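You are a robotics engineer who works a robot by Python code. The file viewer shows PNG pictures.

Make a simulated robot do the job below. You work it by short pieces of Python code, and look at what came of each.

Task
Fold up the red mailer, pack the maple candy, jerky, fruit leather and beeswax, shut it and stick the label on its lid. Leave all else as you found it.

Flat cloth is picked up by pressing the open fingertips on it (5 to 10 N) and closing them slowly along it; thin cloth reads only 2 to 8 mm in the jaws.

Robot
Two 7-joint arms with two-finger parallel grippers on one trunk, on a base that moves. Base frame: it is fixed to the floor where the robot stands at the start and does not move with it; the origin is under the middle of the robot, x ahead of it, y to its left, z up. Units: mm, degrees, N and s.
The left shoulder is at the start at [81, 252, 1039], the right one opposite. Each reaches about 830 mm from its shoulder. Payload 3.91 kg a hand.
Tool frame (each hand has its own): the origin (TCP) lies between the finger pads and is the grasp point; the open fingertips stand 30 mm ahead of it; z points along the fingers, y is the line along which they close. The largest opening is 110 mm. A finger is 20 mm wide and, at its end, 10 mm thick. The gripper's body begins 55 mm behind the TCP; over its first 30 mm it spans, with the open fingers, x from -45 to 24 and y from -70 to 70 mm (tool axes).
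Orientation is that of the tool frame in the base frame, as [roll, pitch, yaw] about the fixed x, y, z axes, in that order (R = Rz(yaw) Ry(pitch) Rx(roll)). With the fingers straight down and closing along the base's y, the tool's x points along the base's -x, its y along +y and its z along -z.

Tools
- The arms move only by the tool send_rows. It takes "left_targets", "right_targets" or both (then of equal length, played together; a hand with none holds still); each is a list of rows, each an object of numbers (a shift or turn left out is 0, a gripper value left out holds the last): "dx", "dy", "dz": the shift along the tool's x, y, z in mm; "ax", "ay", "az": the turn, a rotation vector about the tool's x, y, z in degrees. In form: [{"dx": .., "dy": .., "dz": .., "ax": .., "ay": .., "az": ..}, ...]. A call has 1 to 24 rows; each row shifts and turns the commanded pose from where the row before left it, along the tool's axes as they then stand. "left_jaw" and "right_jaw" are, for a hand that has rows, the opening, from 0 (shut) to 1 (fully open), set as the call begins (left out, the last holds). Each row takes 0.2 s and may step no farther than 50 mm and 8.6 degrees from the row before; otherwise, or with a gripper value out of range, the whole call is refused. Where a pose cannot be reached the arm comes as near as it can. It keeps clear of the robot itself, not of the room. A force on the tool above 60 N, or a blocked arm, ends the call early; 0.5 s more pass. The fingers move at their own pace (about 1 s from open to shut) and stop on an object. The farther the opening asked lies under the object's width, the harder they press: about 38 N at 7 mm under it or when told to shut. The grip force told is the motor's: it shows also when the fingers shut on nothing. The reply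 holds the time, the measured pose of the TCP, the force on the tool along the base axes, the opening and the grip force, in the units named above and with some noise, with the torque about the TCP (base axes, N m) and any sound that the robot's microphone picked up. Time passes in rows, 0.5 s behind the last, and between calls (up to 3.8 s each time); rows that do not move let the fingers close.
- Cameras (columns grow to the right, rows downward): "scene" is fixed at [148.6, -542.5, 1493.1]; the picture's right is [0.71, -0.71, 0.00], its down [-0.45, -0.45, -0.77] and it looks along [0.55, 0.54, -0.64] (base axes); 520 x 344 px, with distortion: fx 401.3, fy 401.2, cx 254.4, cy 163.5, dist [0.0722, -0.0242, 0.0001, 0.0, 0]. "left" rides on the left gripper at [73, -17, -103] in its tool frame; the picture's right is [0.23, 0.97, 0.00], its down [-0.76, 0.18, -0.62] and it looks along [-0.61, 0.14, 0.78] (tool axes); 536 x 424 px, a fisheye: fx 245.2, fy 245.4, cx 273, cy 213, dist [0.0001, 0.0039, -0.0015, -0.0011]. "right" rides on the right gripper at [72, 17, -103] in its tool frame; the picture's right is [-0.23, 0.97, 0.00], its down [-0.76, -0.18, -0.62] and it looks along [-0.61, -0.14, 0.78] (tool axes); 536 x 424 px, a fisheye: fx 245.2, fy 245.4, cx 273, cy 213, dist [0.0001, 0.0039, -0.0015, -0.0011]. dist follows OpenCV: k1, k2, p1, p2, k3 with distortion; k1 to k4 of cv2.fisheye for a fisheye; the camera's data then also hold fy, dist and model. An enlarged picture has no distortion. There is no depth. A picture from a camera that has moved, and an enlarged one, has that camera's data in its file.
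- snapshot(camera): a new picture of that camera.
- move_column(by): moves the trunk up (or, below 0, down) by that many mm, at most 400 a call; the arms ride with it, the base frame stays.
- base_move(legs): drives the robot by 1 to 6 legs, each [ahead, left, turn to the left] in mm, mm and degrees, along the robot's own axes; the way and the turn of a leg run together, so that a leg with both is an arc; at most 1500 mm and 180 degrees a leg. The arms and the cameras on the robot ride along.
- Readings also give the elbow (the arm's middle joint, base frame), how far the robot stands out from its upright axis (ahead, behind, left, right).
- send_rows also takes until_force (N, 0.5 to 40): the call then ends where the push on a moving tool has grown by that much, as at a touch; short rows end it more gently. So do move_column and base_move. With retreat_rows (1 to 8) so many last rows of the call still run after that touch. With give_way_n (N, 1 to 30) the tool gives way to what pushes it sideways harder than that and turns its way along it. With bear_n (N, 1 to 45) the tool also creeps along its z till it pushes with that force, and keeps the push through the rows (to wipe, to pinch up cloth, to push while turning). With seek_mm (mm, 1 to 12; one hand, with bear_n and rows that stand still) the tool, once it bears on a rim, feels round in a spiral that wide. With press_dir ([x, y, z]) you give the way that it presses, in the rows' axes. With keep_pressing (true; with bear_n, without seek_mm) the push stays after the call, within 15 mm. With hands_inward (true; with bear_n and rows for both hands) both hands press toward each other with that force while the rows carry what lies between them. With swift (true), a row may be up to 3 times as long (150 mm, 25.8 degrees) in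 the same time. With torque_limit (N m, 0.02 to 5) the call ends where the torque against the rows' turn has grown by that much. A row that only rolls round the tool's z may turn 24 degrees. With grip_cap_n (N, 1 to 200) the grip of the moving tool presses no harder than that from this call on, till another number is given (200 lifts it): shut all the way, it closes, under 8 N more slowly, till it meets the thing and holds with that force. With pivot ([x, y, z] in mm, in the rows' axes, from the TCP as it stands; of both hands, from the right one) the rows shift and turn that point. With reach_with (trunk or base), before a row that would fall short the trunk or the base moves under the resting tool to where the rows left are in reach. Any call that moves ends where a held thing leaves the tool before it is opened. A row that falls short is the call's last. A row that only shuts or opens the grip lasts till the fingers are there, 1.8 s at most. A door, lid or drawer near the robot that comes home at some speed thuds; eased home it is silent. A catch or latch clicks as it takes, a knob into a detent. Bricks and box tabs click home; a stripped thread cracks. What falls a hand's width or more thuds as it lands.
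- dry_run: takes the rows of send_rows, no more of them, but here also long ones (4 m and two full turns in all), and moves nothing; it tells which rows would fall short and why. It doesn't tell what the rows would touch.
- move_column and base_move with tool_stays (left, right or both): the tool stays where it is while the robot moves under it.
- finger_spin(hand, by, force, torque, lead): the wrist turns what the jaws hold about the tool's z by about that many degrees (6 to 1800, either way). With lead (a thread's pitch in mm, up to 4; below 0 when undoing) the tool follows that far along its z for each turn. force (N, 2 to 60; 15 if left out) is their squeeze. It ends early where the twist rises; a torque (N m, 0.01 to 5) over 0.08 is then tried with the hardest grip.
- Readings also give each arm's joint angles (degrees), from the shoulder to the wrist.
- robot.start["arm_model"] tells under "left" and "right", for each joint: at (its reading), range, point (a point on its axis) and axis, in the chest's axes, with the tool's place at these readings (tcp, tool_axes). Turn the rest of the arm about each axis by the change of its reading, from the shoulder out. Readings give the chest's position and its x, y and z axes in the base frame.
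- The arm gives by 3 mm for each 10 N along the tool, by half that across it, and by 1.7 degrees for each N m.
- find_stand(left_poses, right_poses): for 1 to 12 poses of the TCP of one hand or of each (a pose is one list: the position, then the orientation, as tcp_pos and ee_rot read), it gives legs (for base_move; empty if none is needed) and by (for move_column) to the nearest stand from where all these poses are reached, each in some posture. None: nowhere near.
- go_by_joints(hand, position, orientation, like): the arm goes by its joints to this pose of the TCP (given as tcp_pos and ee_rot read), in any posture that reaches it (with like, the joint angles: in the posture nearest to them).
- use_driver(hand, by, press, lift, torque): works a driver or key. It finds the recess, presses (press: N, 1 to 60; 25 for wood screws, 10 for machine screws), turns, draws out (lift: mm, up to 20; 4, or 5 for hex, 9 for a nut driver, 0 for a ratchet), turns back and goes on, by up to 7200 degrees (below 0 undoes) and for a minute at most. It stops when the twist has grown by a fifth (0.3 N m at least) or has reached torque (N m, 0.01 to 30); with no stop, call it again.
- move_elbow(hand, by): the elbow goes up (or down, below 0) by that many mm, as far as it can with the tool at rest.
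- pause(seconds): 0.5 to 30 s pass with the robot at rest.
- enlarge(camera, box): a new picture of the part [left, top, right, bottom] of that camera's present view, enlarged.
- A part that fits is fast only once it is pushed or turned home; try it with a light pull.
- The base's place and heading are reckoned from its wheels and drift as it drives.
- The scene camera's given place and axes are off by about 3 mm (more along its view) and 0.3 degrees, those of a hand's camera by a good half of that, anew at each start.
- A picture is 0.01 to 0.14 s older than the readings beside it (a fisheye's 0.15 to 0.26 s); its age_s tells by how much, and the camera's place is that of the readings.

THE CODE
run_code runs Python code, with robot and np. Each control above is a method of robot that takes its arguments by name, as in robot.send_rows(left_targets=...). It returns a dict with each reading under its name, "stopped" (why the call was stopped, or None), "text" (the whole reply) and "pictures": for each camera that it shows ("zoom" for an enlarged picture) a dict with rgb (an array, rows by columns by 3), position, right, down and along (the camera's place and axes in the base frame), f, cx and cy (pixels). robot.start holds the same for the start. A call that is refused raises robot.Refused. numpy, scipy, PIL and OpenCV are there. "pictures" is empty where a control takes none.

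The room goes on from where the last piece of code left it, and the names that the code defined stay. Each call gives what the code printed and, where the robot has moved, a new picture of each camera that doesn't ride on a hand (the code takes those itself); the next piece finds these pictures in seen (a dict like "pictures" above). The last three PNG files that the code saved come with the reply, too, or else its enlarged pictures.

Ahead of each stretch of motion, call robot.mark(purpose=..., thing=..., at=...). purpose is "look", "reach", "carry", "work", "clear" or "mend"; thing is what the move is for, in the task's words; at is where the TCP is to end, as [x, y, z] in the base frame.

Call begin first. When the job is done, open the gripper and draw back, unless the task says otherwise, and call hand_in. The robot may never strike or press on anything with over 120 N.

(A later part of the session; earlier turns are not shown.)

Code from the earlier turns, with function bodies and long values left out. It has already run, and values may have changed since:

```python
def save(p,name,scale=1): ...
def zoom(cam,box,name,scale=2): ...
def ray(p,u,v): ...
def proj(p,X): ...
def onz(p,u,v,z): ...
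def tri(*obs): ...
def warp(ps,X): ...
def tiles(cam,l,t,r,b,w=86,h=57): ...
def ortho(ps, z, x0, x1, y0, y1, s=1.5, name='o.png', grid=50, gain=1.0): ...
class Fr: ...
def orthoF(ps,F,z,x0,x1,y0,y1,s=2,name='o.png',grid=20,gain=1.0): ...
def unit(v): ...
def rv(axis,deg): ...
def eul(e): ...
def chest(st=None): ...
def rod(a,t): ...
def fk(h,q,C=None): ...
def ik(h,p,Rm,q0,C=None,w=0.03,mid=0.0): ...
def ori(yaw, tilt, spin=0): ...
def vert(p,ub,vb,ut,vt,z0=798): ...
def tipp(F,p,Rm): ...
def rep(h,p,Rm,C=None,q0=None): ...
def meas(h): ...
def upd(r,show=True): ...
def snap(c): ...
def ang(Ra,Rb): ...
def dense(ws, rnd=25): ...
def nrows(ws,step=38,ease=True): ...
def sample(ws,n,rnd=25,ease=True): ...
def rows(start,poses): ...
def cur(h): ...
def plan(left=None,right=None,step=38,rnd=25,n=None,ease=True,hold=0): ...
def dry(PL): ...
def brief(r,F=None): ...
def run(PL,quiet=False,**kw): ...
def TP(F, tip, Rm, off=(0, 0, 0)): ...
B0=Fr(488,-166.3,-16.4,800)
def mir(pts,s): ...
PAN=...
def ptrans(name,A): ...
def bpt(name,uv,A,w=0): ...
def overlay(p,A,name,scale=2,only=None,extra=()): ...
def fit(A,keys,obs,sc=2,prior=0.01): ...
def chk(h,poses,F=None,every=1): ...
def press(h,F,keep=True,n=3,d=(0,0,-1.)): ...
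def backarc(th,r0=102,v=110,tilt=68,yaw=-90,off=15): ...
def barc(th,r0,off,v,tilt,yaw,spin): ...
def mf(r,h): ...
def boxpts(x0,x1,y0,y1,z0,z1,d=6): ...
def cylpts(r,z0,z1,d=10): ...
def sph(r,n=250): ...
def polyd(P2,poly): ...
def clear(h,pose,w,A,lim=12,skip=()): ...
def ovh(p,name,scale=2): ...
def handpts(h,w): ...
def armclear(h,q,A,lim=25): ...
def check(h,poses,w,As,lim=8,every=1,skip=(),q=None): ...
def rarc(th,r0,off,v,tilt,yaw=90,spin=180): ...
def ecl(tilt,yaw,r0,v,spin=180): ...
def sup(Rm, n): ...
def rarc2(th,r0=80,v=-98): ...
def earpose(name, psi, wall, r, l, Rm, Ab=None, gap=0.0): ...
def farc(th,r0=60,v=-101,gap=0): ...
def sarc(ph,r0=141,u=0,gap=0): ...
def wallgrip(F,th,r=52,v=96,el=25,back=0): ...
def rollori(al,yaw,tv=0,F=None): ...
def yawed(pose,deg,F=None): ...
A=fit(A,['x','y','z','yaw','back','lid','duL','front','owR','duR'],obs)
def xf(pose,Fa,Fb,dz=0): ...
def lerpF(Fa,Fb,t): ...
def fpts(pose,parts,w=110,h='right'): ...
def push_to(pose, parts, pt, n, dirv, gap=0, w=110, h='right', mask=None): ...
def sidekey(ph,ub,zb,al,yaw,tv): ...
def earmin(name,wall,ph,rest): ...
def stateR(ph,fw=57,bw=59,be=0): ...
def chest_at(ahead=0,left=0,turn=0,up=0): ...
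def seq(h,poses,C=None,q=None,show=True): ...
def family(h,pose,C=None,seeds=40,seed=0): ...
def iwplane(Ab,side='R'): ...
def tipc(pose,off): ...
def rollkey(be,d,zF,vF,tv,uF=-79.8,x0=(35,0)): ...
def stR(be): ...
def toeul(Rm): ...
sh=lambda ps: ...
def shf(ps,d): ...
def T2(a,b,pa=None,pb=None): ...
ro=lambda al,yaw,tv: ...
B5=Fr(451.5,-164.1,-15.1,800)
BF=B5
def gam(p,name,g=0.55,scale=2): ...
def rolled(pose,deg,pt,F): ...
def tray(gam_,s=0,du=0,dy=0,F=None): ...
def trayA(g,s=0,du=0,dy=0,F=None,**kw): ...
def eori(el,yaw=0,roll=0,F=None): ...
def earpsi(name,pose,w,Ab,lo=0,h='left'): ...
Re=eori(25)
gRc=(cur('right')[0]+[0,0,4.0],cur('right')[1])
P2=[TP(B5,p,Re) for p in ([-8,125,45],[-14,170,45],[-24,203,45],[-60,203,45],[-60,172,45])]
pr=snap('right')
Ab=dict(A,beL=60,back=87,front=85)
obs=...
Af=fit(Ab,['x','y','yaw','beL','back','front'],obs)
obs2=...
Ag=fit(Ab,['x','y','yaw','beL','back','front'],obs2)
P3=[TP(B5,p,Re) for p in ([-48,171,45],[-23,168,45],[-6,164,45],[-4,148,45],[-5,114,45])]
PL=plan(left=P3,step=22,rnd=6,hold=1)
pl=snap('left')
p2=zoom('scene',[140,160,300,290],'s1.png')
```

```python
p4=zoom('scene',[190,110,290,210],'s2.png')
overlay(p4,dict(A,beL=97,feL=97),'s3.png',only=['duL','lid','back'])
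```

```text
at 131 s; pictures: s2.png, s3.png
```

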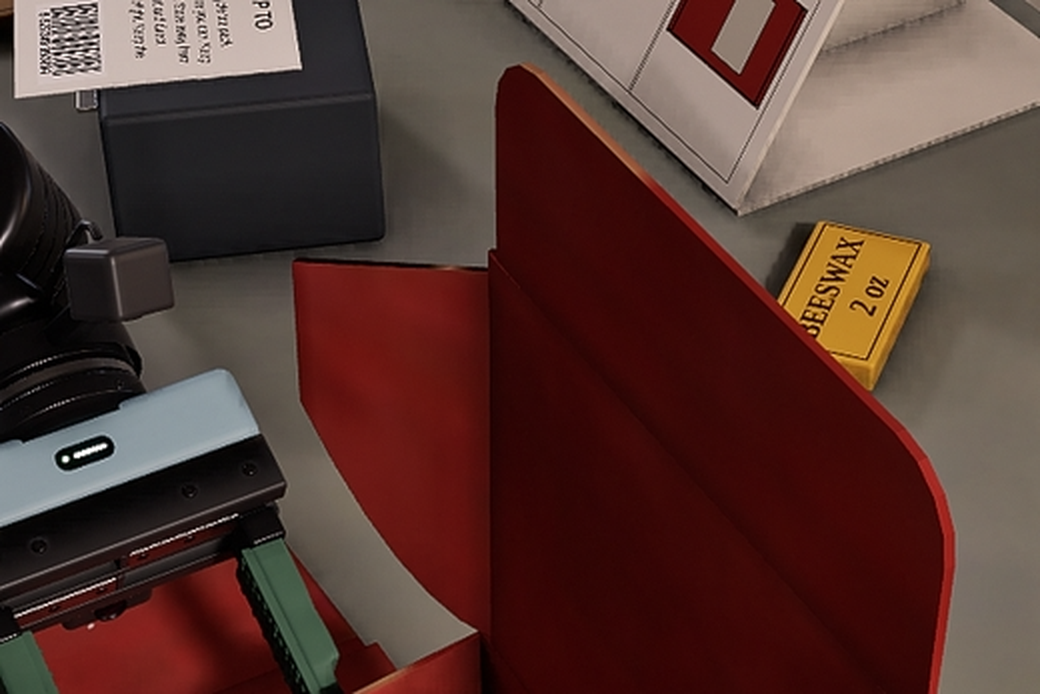

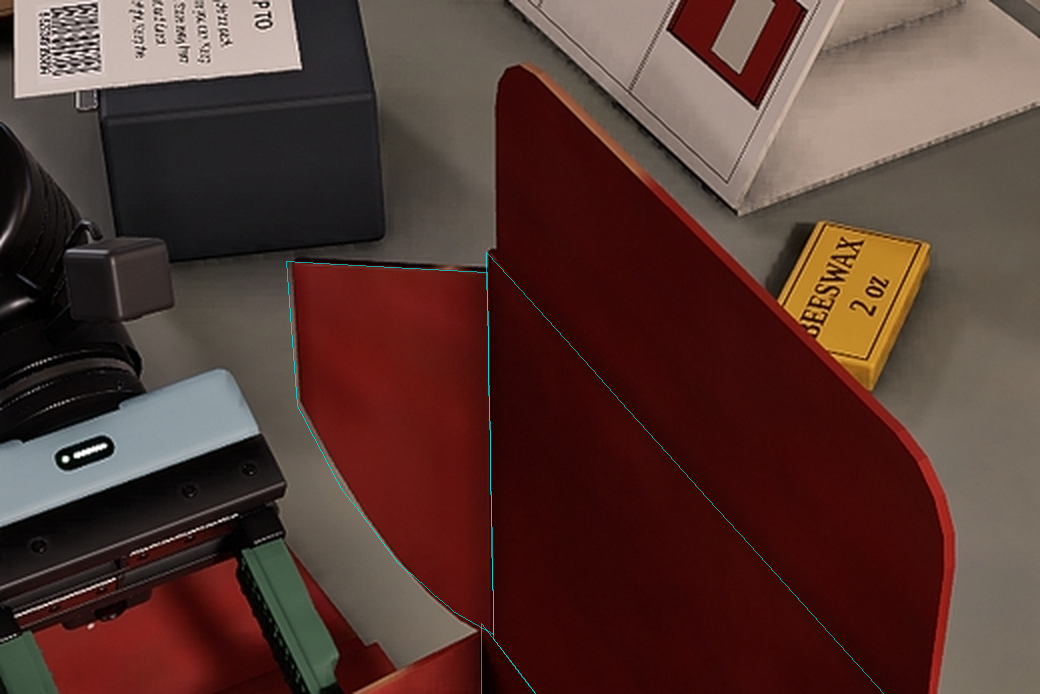

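```python
def tray(gam_,s=0,du=0,dy=0,F=None,dz=0):
    F=F or B5; c=F.w([0,119,2.5]); Rr=rv([0,0,1],dy)@rv(F.R[:,0],-gam_); t=F.R@np.array([du,-s,dz])
    return lambda ps:(c+t+Rr@(ps[0]-c),Rr@ps[1])
gR=(gRc[0]+[0,0,1.6],gRc[1])
GS=[0,5.5,11,16.5,22,27.5,33]
LH=[TP(B5,[-5+1*g/33,114+22*(g/33),45+2*g/33],eori(25,15*min(1,g/22))) for g in GS]
for g,H in zip(GS,LH):
    Ab=trayA(g); w=max(46,70-g*2); pb=earpsi('beL',H,w,Ab); pf=earpsi('feL',H,w,Ab); print(g,pb,pf,clear('left',H,w,dict(Ab,beL=pb[0],feL=pf[0]),16,('beL','feL')))
seq('left',LH[::3])
# retreat of the left hand, then the further tip
OUT=[TP(B5,[-18,200,62],eori(28,18)),TP(B5,[-60,262,75],eori(32,22))]
for H in sample([LH[-1]]+OUT,6,10,False): print(tipc(H,(0,0,0)).round(0),clear('left',H,46,trayA(33,beL=85,feL=85),16,('beL','feL')))
for g,s,du in ((40,20,8),(48,45,18),(55,65,26),(62,85,34)):
    Ab=trayA(g,s,du,0,beL=88,feL=88); print(g,clear('left',OUT[-1],46,Ab,40),'flap z',min(bpt('duL',uv,Ab)[2] for uv in PAN['duL'][2]).round(0),'tuck',B0.l(bpt('tuck',(371,97),Ab)).round(0))
    q=seq('right',[tray(g,s,du)(gR)])[0]; print('   wrist',B5.l(fk('right',q)[2][5]).round(0))
print('left wrist',B5.l(fk('left',seq('left',[OUT[-1]])[0])[2][5]).round(0))
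```

```text
0 (np.float64(102.0), 39) (np.float64(105.0), 31) []
5.5 (np.float64(99.0), 44) (np.float64(108.0), 38) []
11 (np.float64(97.0), 54) (np.float64(109.0), 45) []
16.5 (np.float64(97.0), 55) (np.float64(112.0), 47) ['body-duL 15']
22 (np.float64(97.0), 57) (np.float64(115.0), 49) ['body-duL 15']
27.5 (np.float64(99.0), 55) (np.float64(117.0), 50) ['body-duL 16']
33 (np.float64(101.0), 55) (np.float64(118.0), 51) []
   l [56, 39, -44, 97, 105, -58, 112] e0 d471 elb [-262.  485.  136.]
   l [50, 43, -43, 105, 98, -47, 123] e0 d437 elb [-291.  505.  136.]
   l [48, 45, -41, 108, 96, -44, 127] e0 d427 elb [-302.  515.  139.]
[ -9. 159.  52.] []
[-14. 182.  58.] []
[-21. 204.  63.] []
[-34. 223.  67.] []
[-47. 243.  71.] []
[-60. 262.  75.] []
40 [] flap z 861.0 tuck [ 50. 265. 242.]
   r [128, 8, -111, 101, 79, -108, -98] e0 d454 elb [ -93. -227.  427.]
   wrist [-59.  61. 321.]
48 [] flap z 850.0 tuck [ 60. 272. 216.]
   r [131, 3, -114, 96, 81, -111, -102] e0 d473 elb [ -96. -201.  441.]
   wrist [-49.  81. 323.]
55 [] flap z 838.0 tuck [ 67. 276. 189.]
   r [132, -2, -117, 91, 82, -115, -106] e0 d492 elb [-100. -175.  447.]
   wrist [-41. 100. 320.]
62 [] flap z 824.0 tuck [ 75. 278. 160.]
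   r [135, -7, -123, 86, 85, -115, -111] e0 d510 elb [-109. -143.  459.]
   wrist [-33. 118. 312.]
   l [41, 76, -40, 122, 112, -32, 123] e0 d364 elb [-372.  611.  268.]
left wrist [-130.  435.  192.]
at 131 s; pictures: none, as the robot has not moved
```

```python
GS=[2,6,11,16,21,26,30.5,33,33]
PL={'left':[TP(B5,[-5+1*g/33,114+22*(g/33),45+2*g/33],eori(25,15*min(1,g/22))) for g in GS],'right':[tray(g,dz=.5*g/33)(gR) for g in GS]}
if 'short' not in dry(PL)['text']:
    robot.mark(purpose='work',thing='left side wall of the red mailer',at=PL['right'][-1][0].round(0).tolist())
    r=run(PL,left_jaw=46/110); print(r['right_ft_torque'])
    pl=snap('left'); save(pl,'l.png',2)
    pr=snap('right'); save(pr,'r.png',2)
```

```text
dry 9 rows: every row is in reach
t=133.0 stop=None
 l tcp [484.7  -3.5 857.9] tip(box) [ -2.9 137.4  45.3] F [ 0.4  0.5 -0.3] w 45.4 g 0 err [ 1.6  1.1 -1.8] 0.4 q [49, 46, -43, 106, 98, -43, 125]
 r tcp [ 435.2 -217.7  964.6] tip(box) [  8.6 -71.4 141.1] F [ 0.5 -0.9  0.6] w 8.8 g 38 err [ 0.5 -0.  -0.7] 0.4 q [123, 12, -107, 105, 74, -106, -95]
  | left joints allow a turn about the tool's z of: [290.0, -50.0]
  | right joints allow a turn about the tool's z of: [270.0, -80.0]
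[0.13, -0.23, 0.0]
at 133 s; pictures: scene, l.png, r.png
```

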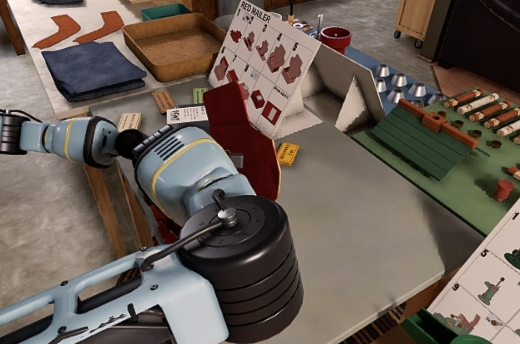

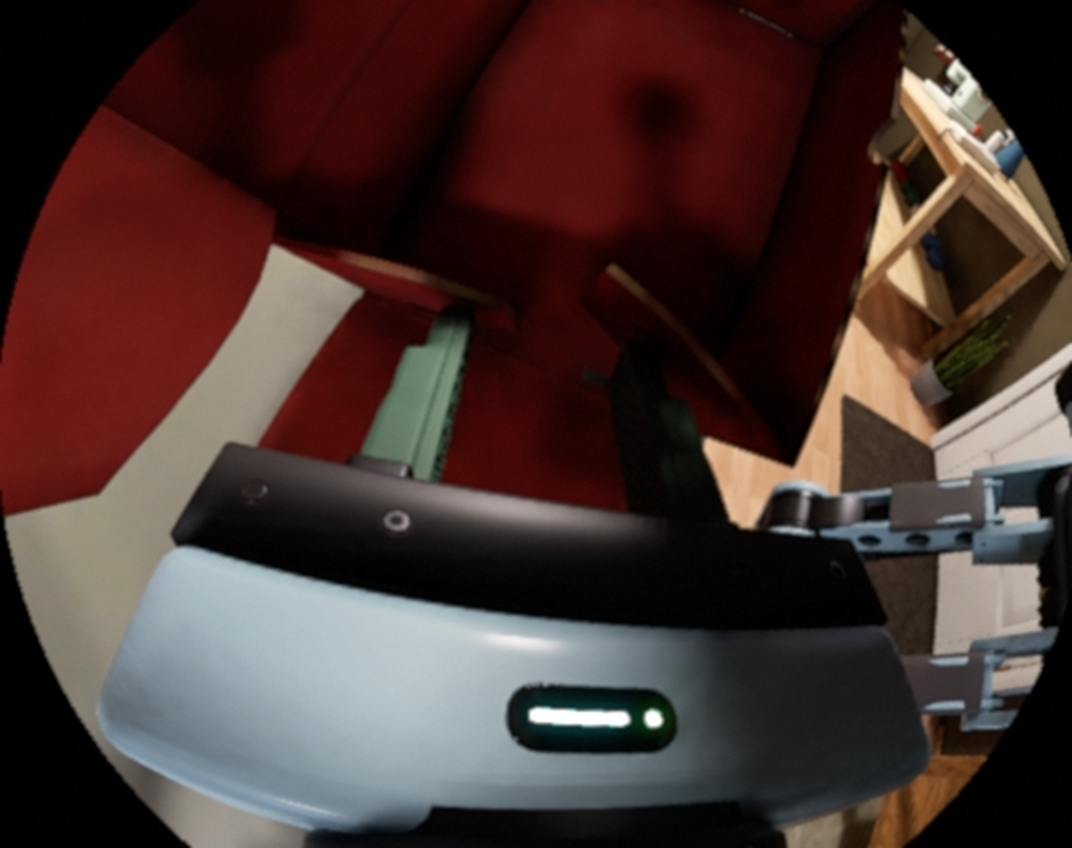

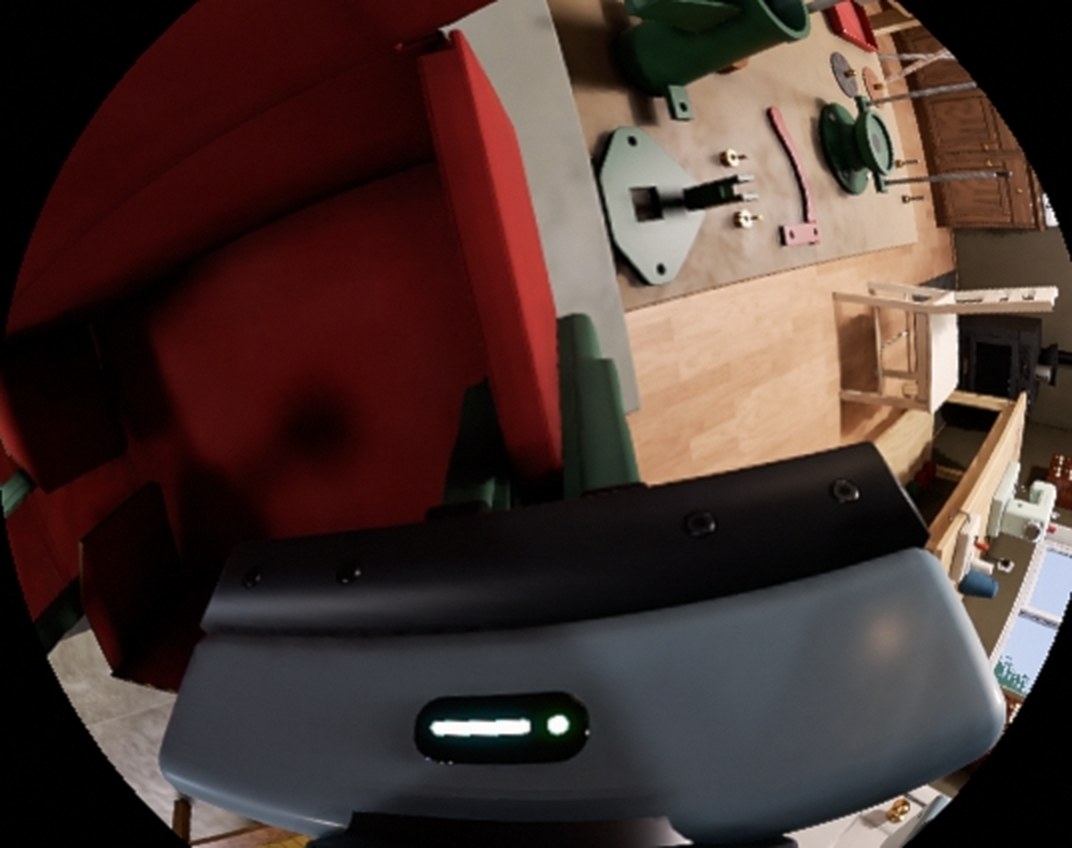

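```python
def lori(th,lean,F=None): return (F or BF).R@rv([1,0,0],-th)@rv([0,1,0],-lean)@ori(0,0,180)
WAIT=TP(B5,[-20,325,70],lori(50,22))
Lw=[TP(B5,[-22,200,64],eori(28,18)),TP(B5,[-45,262,82],eori(33,22,-30)),WAIT]
print(ang(Lw[1][1],WAIT[1]),ang(eori(33,22,30),WAIT[1]))
Ls=plan(left=Lw,step=36,rnd=15)['left']; print(len(Ls))
KEY=[(33,0,0,0),(42,28,14,4),(52,62,30,9),(62,100,45,15)]
def trk(t):
    return [np.interp(t,range(len(KEY)),[k[i] for k in KEY]) for i in range(4)]
nL=len(Ls); ts=np.r_[np.zeros(4),np.linspace(0,3,nL-3)[1:]]
Rs=[tray(*trk(t),dz=.5)(gR) for t in ts]
check('left',Ls,46,[trayA(*trk(t),beL=88,feL=88) for t in ts],lim=22,skip=('beL','feL'))
PL={'left':Ls,'right':Rs}; dry(PL); seq('right',Rs[4::3]+Rs[-1:])
```

```text
46.23317404619556 105.98504299577029
14
l 0 [-10. 156.  52.] q [47, 49, -42, 109, 98, -42, 127]  body-duL 20
l 1 [-19. 189.  61.] q [45, 55, -39, 113, 100, -42, 127]  
l 2 [-25. 209.  67.] q [43, 59, -38, 115, 102, -41, 132]  
l 3 [-30. 223.  71.] q [43, 63, -38, 116, 103, -39, 139]  
l 4 [-35. 236.  75.] q [44, 67, -40, 118, 105, -37, 145]  
l 5 [-40. 250.  79.] q [45, 71, -42, 119, 108, -35, 151]  
l 6 [-44. 263.  81.] q [47, 74, -45, 120, 111, -34, 156]  
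l 7 [-41. 273.  80.] q [51, 76, -49, 119, 113, -32, 161]  
l 8 [-37. 282.  78.] q [54, 78, -54, 118, 116, -31, 165]  
l 9 [-33. 292.  76.] q [59, 79, -59, 117, 119, -30, 170]  
l 10 [-29. 302.  75.] q [78, 80, -80, 116, 125, -27, 172]  
l 11 [-25. 311.  73.] q [103, 81, -108, 115, 134, -24, 172]  
l 12 [-21. 321.  71.] q [122, 79, -128, 114, 142, -23, 172]  
l 13 [-20. 325.  70.] q [127, 78, -134, 113, 145, -22, 172]  
dry 14 rows: every row is in reach
   r [129, 9, -113, 103, 79, -102, -96] e0 d444 elb [ -95. -237.  434.]
   r [134, 4, -118, 99, 80, -102, -104] e0 d463 elb [-101. -210.  458.]
   r [136, 0, -122, 95, 78, -104, -112] e0 d478 elb [-106. -186.  471.]
   r [138, -3, -125, 94, 73, -105, -118] e0 d482 elb [-109. -170.  476.]
   r [138, -3, -125, 94, 73, -105, -118] e0 d482 elb [-109. -170.  476.]
at 133 s; pictures: scene
```

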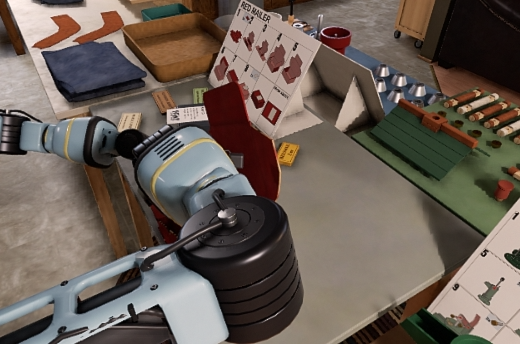

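```python
def lori(th,lean,F=None): return (F or BF).R@rv([1,0,0],-th)@rv([0,1,0],-lean)@ori(0,0,0)
WAIT=TP(B5,[0,322,72],lori(48,12))
Lw=[TP(B5,[-22,200,64],eori(28,18)),TP(B5,[-35,265,82],eori(35,18,35)),WAIT]
Ls=plan(left=Lw,step=40,rnd=15)['left']; nL=len(Ls); print(nL)
ts=np.r_[np.zeros(3),np.linspace(0,3,nL-2)[1:]]
Rs=[tray(*trk(t),dz=.5)(gR) for t in ts]
check('left',Ls,46,[trayA(*trk(t),beL=88,feL=88) for t in ts],lim=22,skip=('beL','feL'))
PL={'left':Ls,'right':Rs}; r=dry(PL)
```

```text
16
l 0 [-10. 158.  53.] q [47, 50, -42, 110, 98, -42, 127]  body-duL 21
l 1 [-20. 193.  62.] q [45, 56, -39, 113, 100, -42, 127]  
l 2 [-24. 212.  67.] q [43, 59, -36, 114, 102, -43, 120]  
l 3 [-27. 226.  71.] q [42, 60, -34, 114, 103, -45, 113]  
l 4 [-30. 240.  75.] q [41, 62, -32, 115, 103, -47, 105]  
l 5 [-33. 254.  79.] q [40, 64, -29, 115, 104, -49, 98]  
l 6 [-34. 266.  82.] q [38, 65, -27, 115, 104, -51, 90]  
l 7 [-30. 273.  81.] q [38, 64, -25, 114, 104, -53, 82]  
l 8 [-26. 280.  80.] q [38, 63, -24, 112, 104, -56, 73]  
l 9 [-22. 286.  78.] q [39, 62, -23, 111, 104, -58, 65]  
l 10 [-18. 293.  77.] q [39, 61, -22, 109, 103, -60, 57]  
l 11 [-14. 299.  76.] q [40, 60, -21, 108, 103, -62, 49]  
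l 12 [-10. 306.  75.] q [40, 60, -21, 106, 103, -64, 41]  
l 13 [ -6. 313.  74.] q [41, 59, -21, 105, 102, -65, 32]  
l 14 [ -2. 319.  72.] q [42, 59, -21, 104, 102, -66, 24]  
l 15 [  0. 322.  72.] q [42, 59, -21, 103, 102, -66, 21]  
dry 16 rows: every row is in reach
at 133 s; pictures: scene
```

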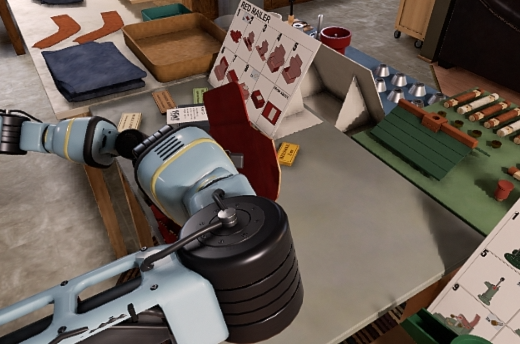

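```python
robot.mark(purpose='work',thing='left side wall of the red mailer',at=PL['right'][-1][0].round(0).tolist())
r=run(PL,torque_limit=0.7); print(r['right_ft_torque'])
pl=snap('left'); save(pl,'l.png',2)
pr=snap('right'); save(pr,'r.png',2)
```

```text
t=136.7 stop=None
 l tcp [535.9 169.5 890.7] tip(box) [  0.8 322.2  71.2] F [-0.2  0.4  0.5] w 45.5 g 0 err [ 0.9  0.  -0.9] 0.4 q [46, 62, -26, 103, 105, -64, 20]
 r tcp [ 497.8 -232.9 1030.3] tip(box) [ 78.9 -75.8 217.2] F [-0.6 -0.2  0.2] w 8.9 g 38 err [ 0.3 -0.9  0.5] 0.3 q [139, -3, -125, 94, 74, -105, -118]
  | left joints allow a turn about the tool's z of: [190.0, -150.0]
  | right joints allow a turn about the tool's z of: [290.0, -50.0]
[0.27, -0.03, 0.01]
at 137 s; pictures: scene, l.png, r.png
```

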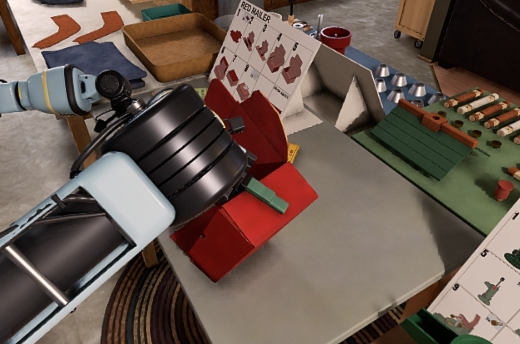

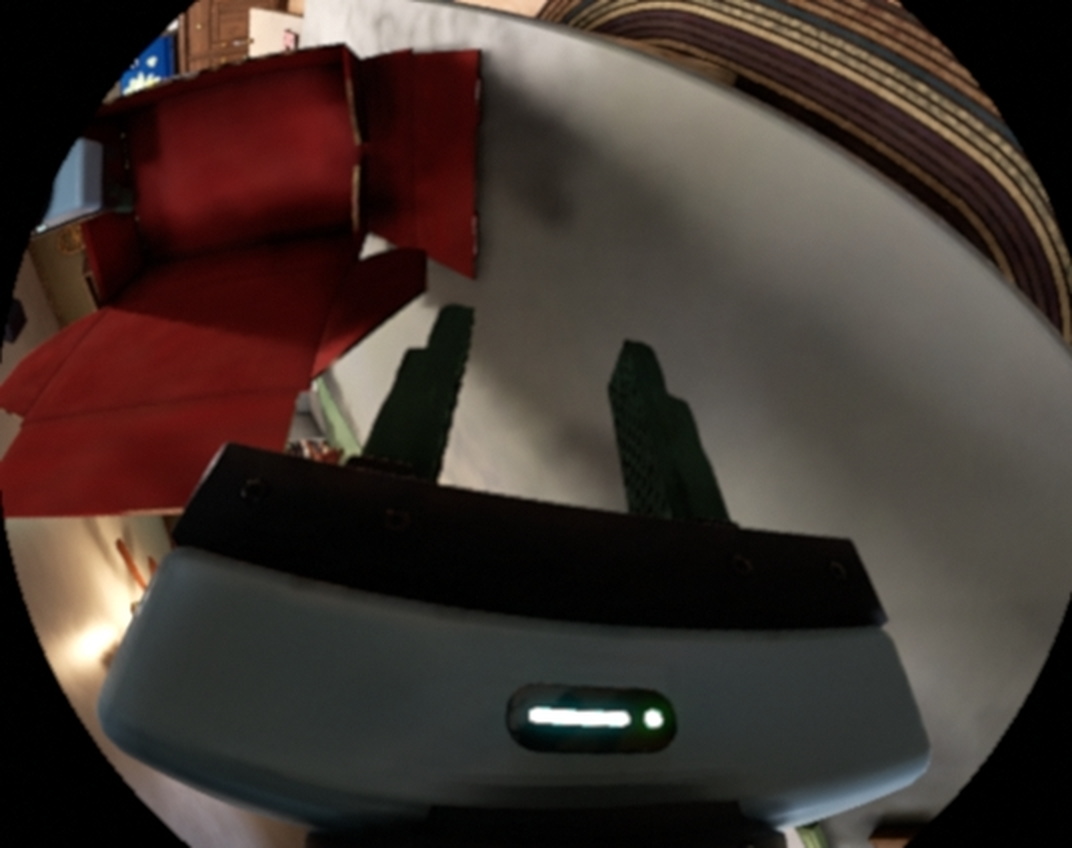

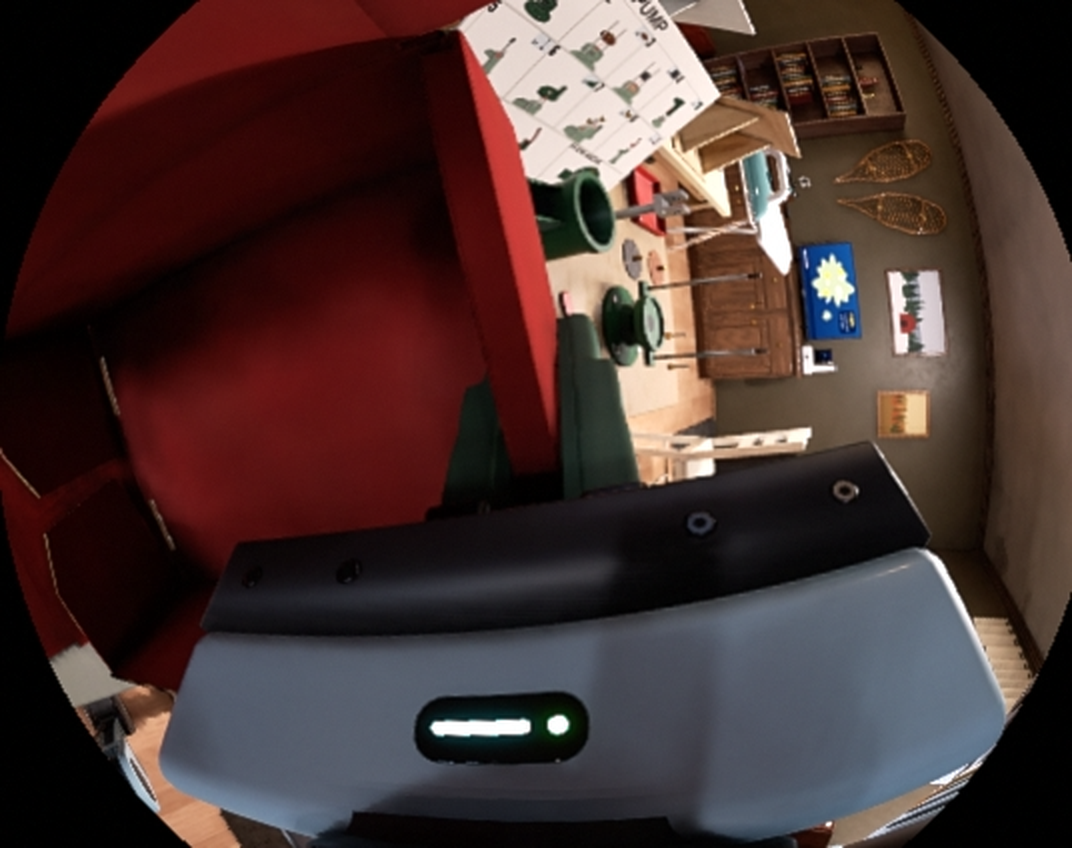

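```python
ks=[(62-62*t,100*(1-t)**1.3,45-20*t,15*(1-t),.5+6*np.sin(np.pi*t)-1.4*t**4) for t in np.linspace(0,1,13)[1:]]
Rw=[tray(*k[:4],dz=k[4])(gR) for k in ks]
PL=plan(right=Rw,step=32,rnd=5,hold=2)
o6=B5.w([25,0,0]); B6=Fr(o6[0],o6[1],-15.1,800); BF=B6; A.update(x=o6[0],y=o6[1],yaw=-15.1,owL=28,beL=80,feL=78)
if 'short' not in dry(PL)['text']:
    robot.mark(purpose='carry',thing='red mailer',at=PL['right'][-1][0].round(0).tolist())
    r=run(PL); print(r['right_ft_torque'])
    pl=snap('left'); overlay(pl,A,'l.png',only=['owL','spL','iwL','feL','beL','front','back','duL'])
    p2=zoom('scene',[140,140,310,270],'s1.png')
```

```text
dry 13 rows: every row is in reach
t=139.4 stop=None
 l tcp [535.7 169.9 890.6] tip(box) [-24.5 322.5  71. ] F [-0.  -1.  -0.3] w 45.5 g 0 err [ 0.7  0.4 -1. ] 0.2 q [46, 62, -26, 103, 105, -64, 20]
 r tcp [ 445.3 -282.8  845.2] tip(box) [  10.3 -116.3   17. ] F [ 0.3 -2.   8.2] w 8.9 g 38 err [ 2.1 -0.5  2.9] 0.4 q [118, 35, -118, 111, 60, -62, -92]
  | left_mean force: [-0.13, 0.04, -0.34]
  | right_mean force: [0.42, -1.51, 7.32]
  | right joints allow a turn about the tool's z of: [350.0, -90.0]
[0.16, 0.51, 0.09]
at 139 s; pictures: scene, l.png, s1.png
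```

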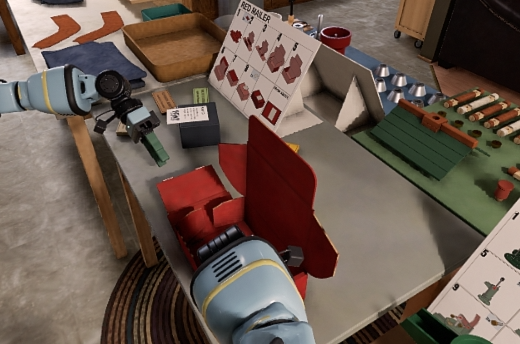

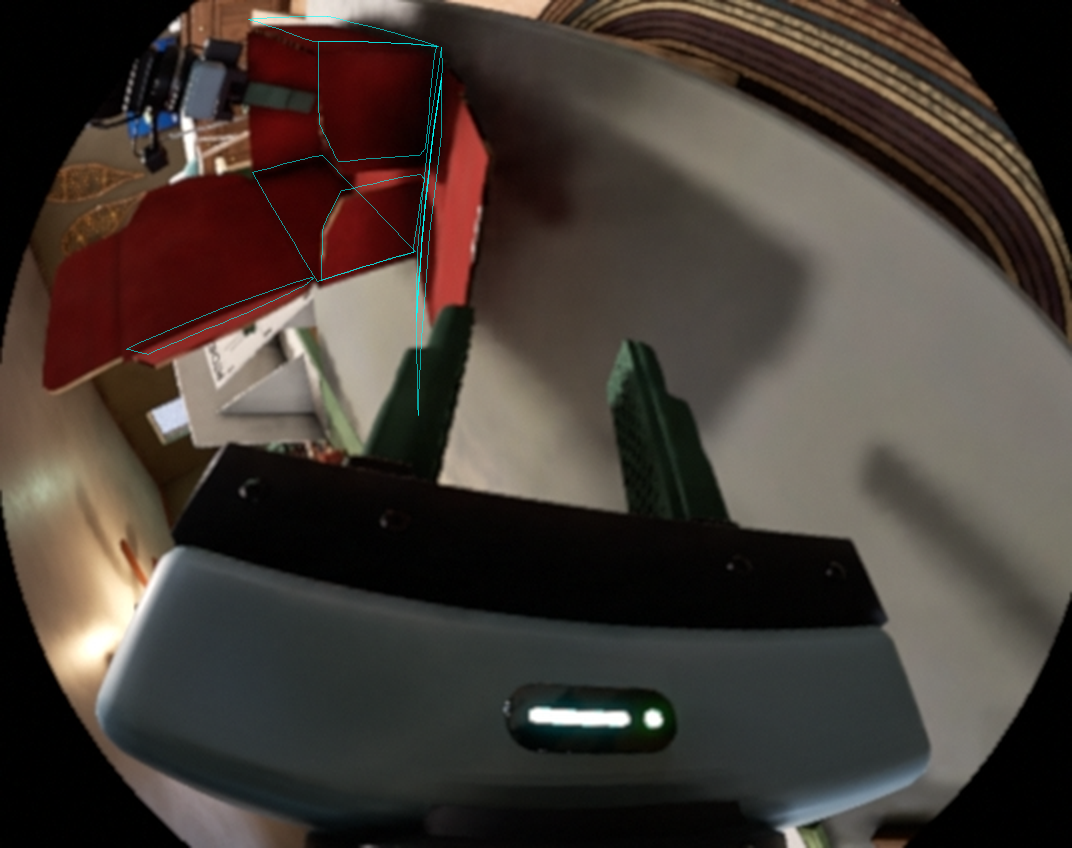

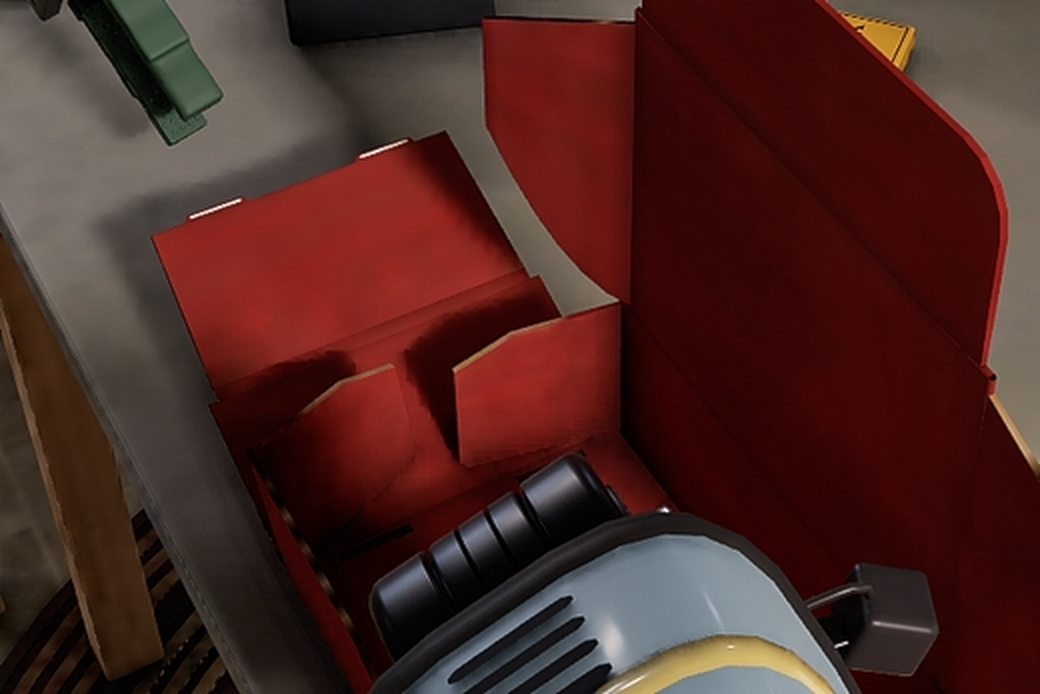

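```python
obs=[(p2,'beL',(137,187),(455,370)),(p2,'beL',(149,163),(511,336)),(p2,'beL',(152,115.5),(618,304)),(p2,'base',(77,117),(621,430)),(p2,'base',(-24,111.5),(411,527)),(p2,'base',(-56,111.5),(341,555)),
(p2,'iwL',(70.5,280),(446,132)),(p2,'iwL',(-70.5,280),(152,238)),(p2,'owL',(77,197.5),(540,278)),(p2,'owL',(-77,197.5),(210,405)),(p2,'feL',(-137,187),(391,369)),(p2,'feL',(-149,163),(337,386)),(p2,'lid',(304,-107.5),(987,372)),(p2,'lid',(304,107.5),(636,10))]
Af=fit(A,['x','y','yaw','beL','feL','back','front','owL','iwL'],obs); print(B6.l(np.array([Af['x'],Af['y'],800])))
overlay(p2,Af,'s2.png')
pz=robot.enlarge(camera='left',box=[140,10,270,180])['pictures']['zoom']; gam(pz,'l1.png',0.6); print(pz['rgb'].shape)
pz2=robot.enlarge(camera='right',box=[0,150,130,330])['pictures']['zoom']; gam(pz2,'r1.png',0.6)
```

```text
{'x': 477.0, 'y': -169.7, 'yaw': -14.9, 'beL': 81.4, 'feL': 75.2, 'back': 88.0, 'front': 81.9, 'owL': 19.5, 'iwL': 4.3} res [0.9 1.2 2.4 1.8 0.3 1.  0.6 0.6 1.9 0.2 0.2 0.2 3.1 0.8]
[1.06995673 1.25062794 0.        ]
(536, 536, 3)
at 139 s; pictures: s2.png, l1.png, r1.png
```

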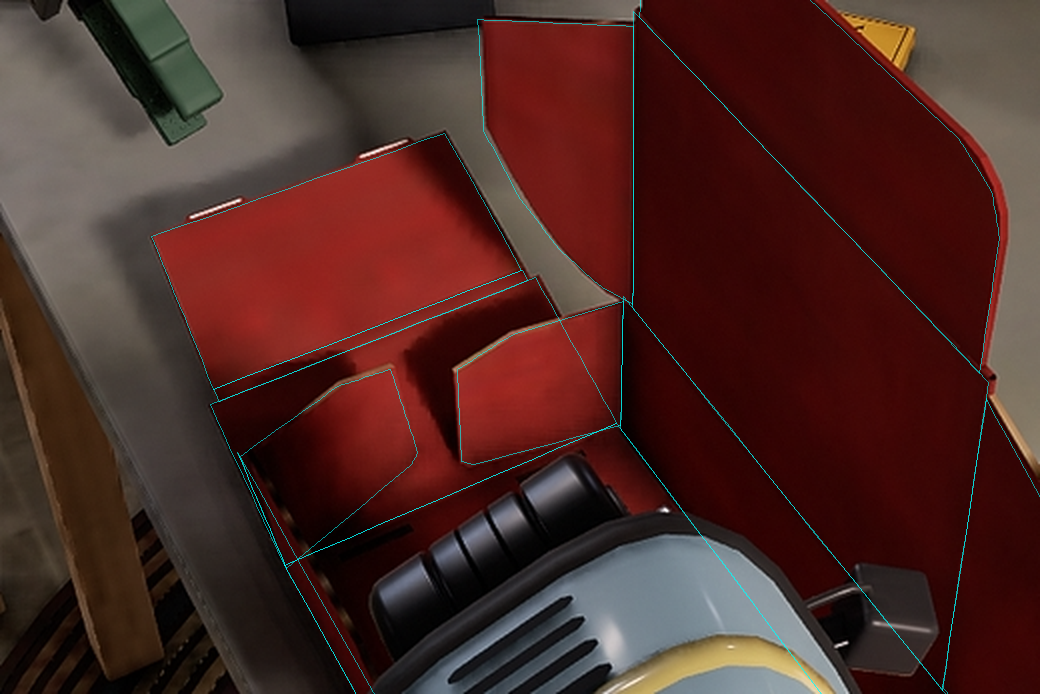

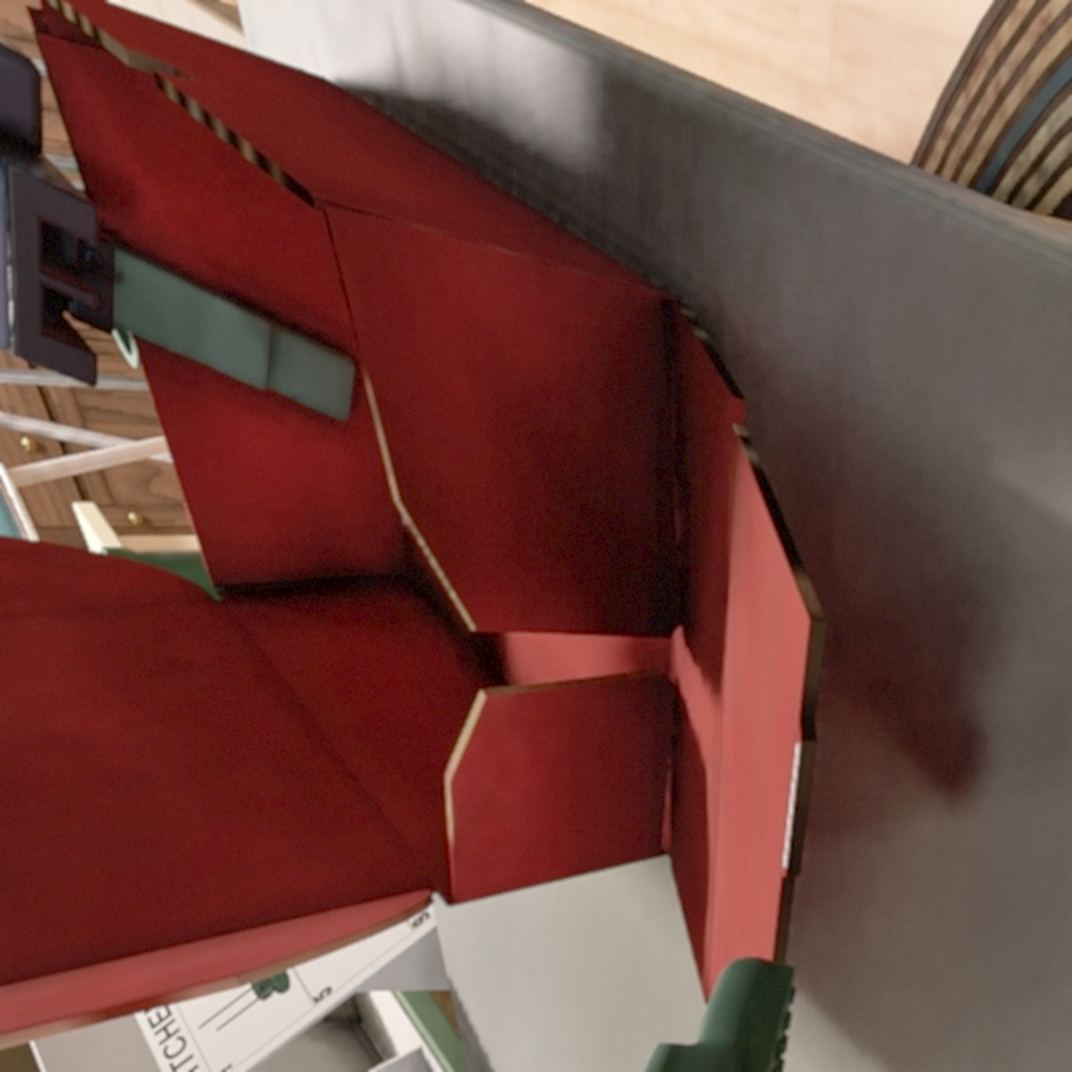

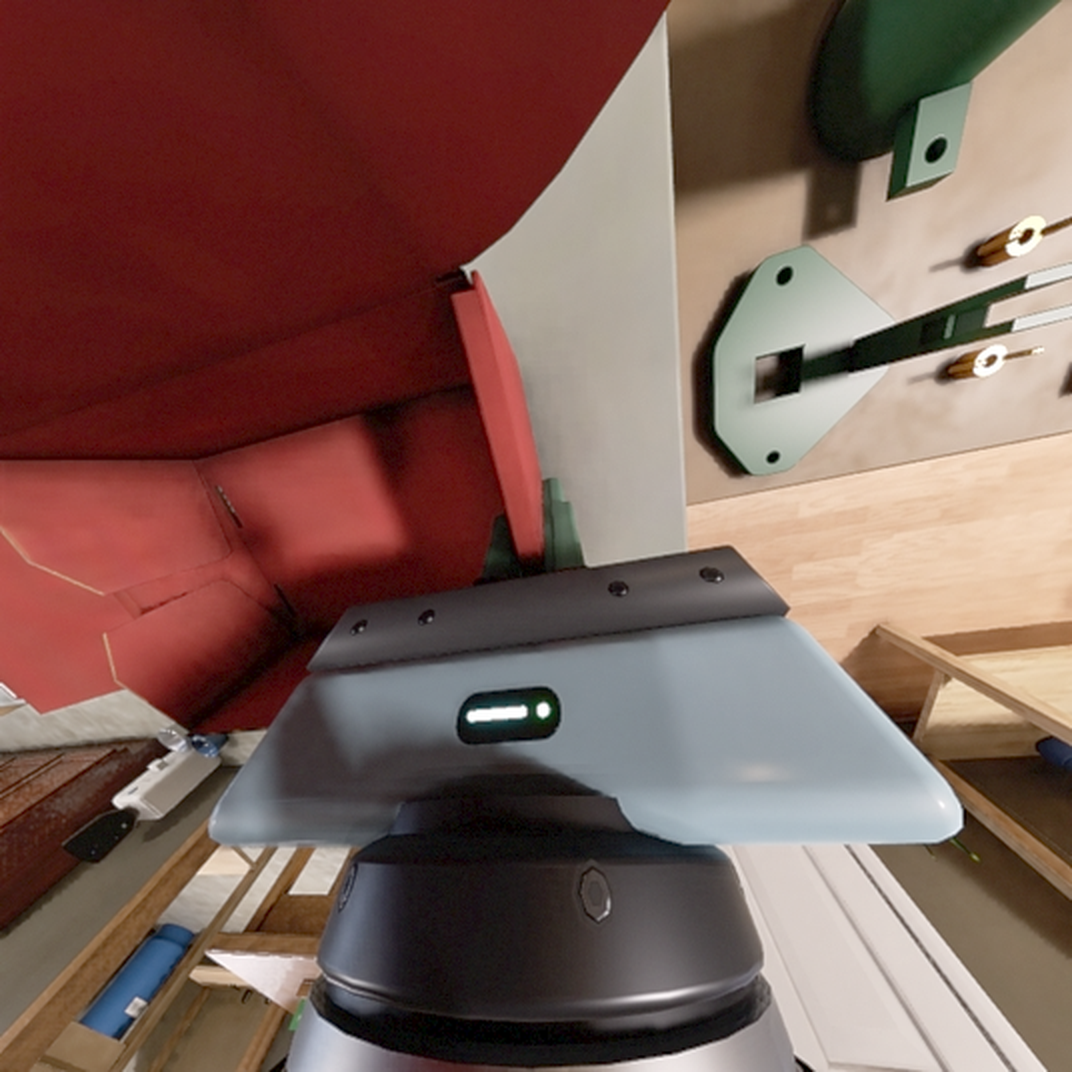

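```python
B6=Fr(477.0,-169.9,-14.9,800); BF=B6; A.update(x=477.0,y=-169.9,yaw=-14.9,front=82,back=88,owL=19.5,spL=2,iwL=2,beL=81,feL=75)
def stL(ph,be=4):
    Ab=dict(A); Ab.update(owL=ph,spL=be/2,iwL=be/2,beL=min(90,81+(ph-20)*.3),feL=min(90,75+(ph-20)*.4)); return Ab
def leftkey(ph,be,d,th,w,lean=12,uc=-3,gap=0):
    Ab=stL(ph,be); o,e,n=iwplane(Ab,'L'); pt=o+e*d; pt[0]=uc
    ps=TP(B6,pt,lori(th,lean),(0,-(w/2+10),0))
    for i in range(3):
        ps=push_to(ps,['tip-','fin-'],o,n,n,gap=gap,w=w,h='left',mask=lambda X:((X-o)@e)<78)
    return ps,Ab
LK=[leftkey(19.5,4,62,60,14,gap=6),leftkey(30,5,60,58,14),leftkey(42,5,55,56,14),leftkey(55,6,48,52,14),leftkey(68,8,42,42,14),leftkey(80,9,38,30,14),leftkey(89,10,36,20,14)]
pre=(LK[0][0][0]+B6.R@np.array([0,32,8.]),LK[0][0][1])
for k,a in LK: print(tipc(k,(0,0,0)).round(0),tipc(k,(0,-17,0)).round(0))
check('left',sample([cur('left'),pre,LK[0][0]],5,8,False),14,stL(19.5),lim=14)
check('left',[k for k,a in LK],14,[a for k,a in LK],lim=14)
```

```text
[ -3. 268.  31.] [ -3. 260.  46.]
[ -3. 252.  63.] [ -3. 243.  77.]
[ -3. 231.  83.] [ -3. 221.  97.]
[ -3. 204.  99.] [ -3. 194. 112.]
[ -3. 177. 109.] [ -3. 164. 121.]
[ -3. 152. 115.] [ -3. 138. 124.]
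[ -3. 134. 117.] [ -3. 118. 123.]
l 0 [-18. 314.  62.] q [44, 59, -25, 101, 107, -64, 17]  
l 1 [-11. 308.  52.] q [43, 56, -24, 97, 108, -64, 14]  
l 2 [ -5. 301.  42.] q [43, 52, -22, 93, 109, -65, 11]  
l 3 [ -3. 286.  36.] q [43, 49, -22, 93, 108, -65, 11]  tip--iwL 12
l 4 [ -3. 268.  31.] q [43, 47, -23, 94, 105, -64, 13]  tip--iwL 6; fin--iwL 4
l 0 [ -3. 268.  31.] q [44, 49, -26, 94, 107, -62, 13]  tip--iwL 6; fin--iwL 4
l 1 [ -3. 252.  63.] q [47, 50, -27, 100, 103, -62, 21]  tip--iwL 0; fin--iwL 3
l 2 [ -3. 231.  83.] q [50, 50, -29, 104, 99, -62, 29]  tip--iwL 0; fin--iwL 0
l 3 [ -3. 204.  99.] q [56, 49, -33, 108, 92, -63, 39]  tip--iwL 0; fin--iwL 4
l 4 [ -3. 177. 109.] q [65, 46, -41, 112, 81, -69, 52]  tip--iwL 0; fin--iwL 6
l 5 [ -3. 152. 115.] q [77, 42, -52, 113, 72, -78, 62]  tip--iwL 0; fin--iwL 6
l 6 [ -3. 134. 117.] q [88, 37, -63, 112, 70, -84, 70]  tip--iwL 0; fin--iwL 6
at 139 s; pictures: none, as the robot has not moved
```

```python
robot.mark(purpose='reach',thing='left side wall of the red mailer',at=LK[0][0][0].round(0).tolist())
r=run(plan(left=[pre,LK[0][0]],step=28,rnd=10),left_jaw=14/110,quiet=True)
robot.mark(purpose='work',thing='left side wall of the red mailer',at=LK[-1][0][0].round(0).tolist())
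r=run(plan(left=[k for k,a in LK[1:3]],step=12,rnd=6),until_force=4)
pl=snap('left'); save(pl,'l.png',2)
p2=zoom('scene',[140,140,310,270],'s1.png'); overlay(p2,LK[2][1],'s1.png',only=['owL','spL','iwL','feL','beL'])
```

```text
t=144.1 stop=None
 l tcp [534.7  78.5 900.4] tip(box) [ -1.7 230.6  84. ] F [ 1.6  1.9 -2.3] w 13.3 g 0 err [ 1.  -0.7  0.8] 0.3 q [51, 52, -32, 104, 100, -59, 28]
 r tcp [ 445.  -283.1  845.1] tip(box) [   8.6 -117.4   17. ] F [-1.5 -2.6  6.7] w 8.9 g 38 err [ 1.8 -0.8  2.8] 1.0 q [118, 35, -118, 111, 60, -61, -92]
  | left joints allow a turn about the tool's z of: [200.0, -150.0]
at 144 s; pictures: scene, l.png, s1.png
```

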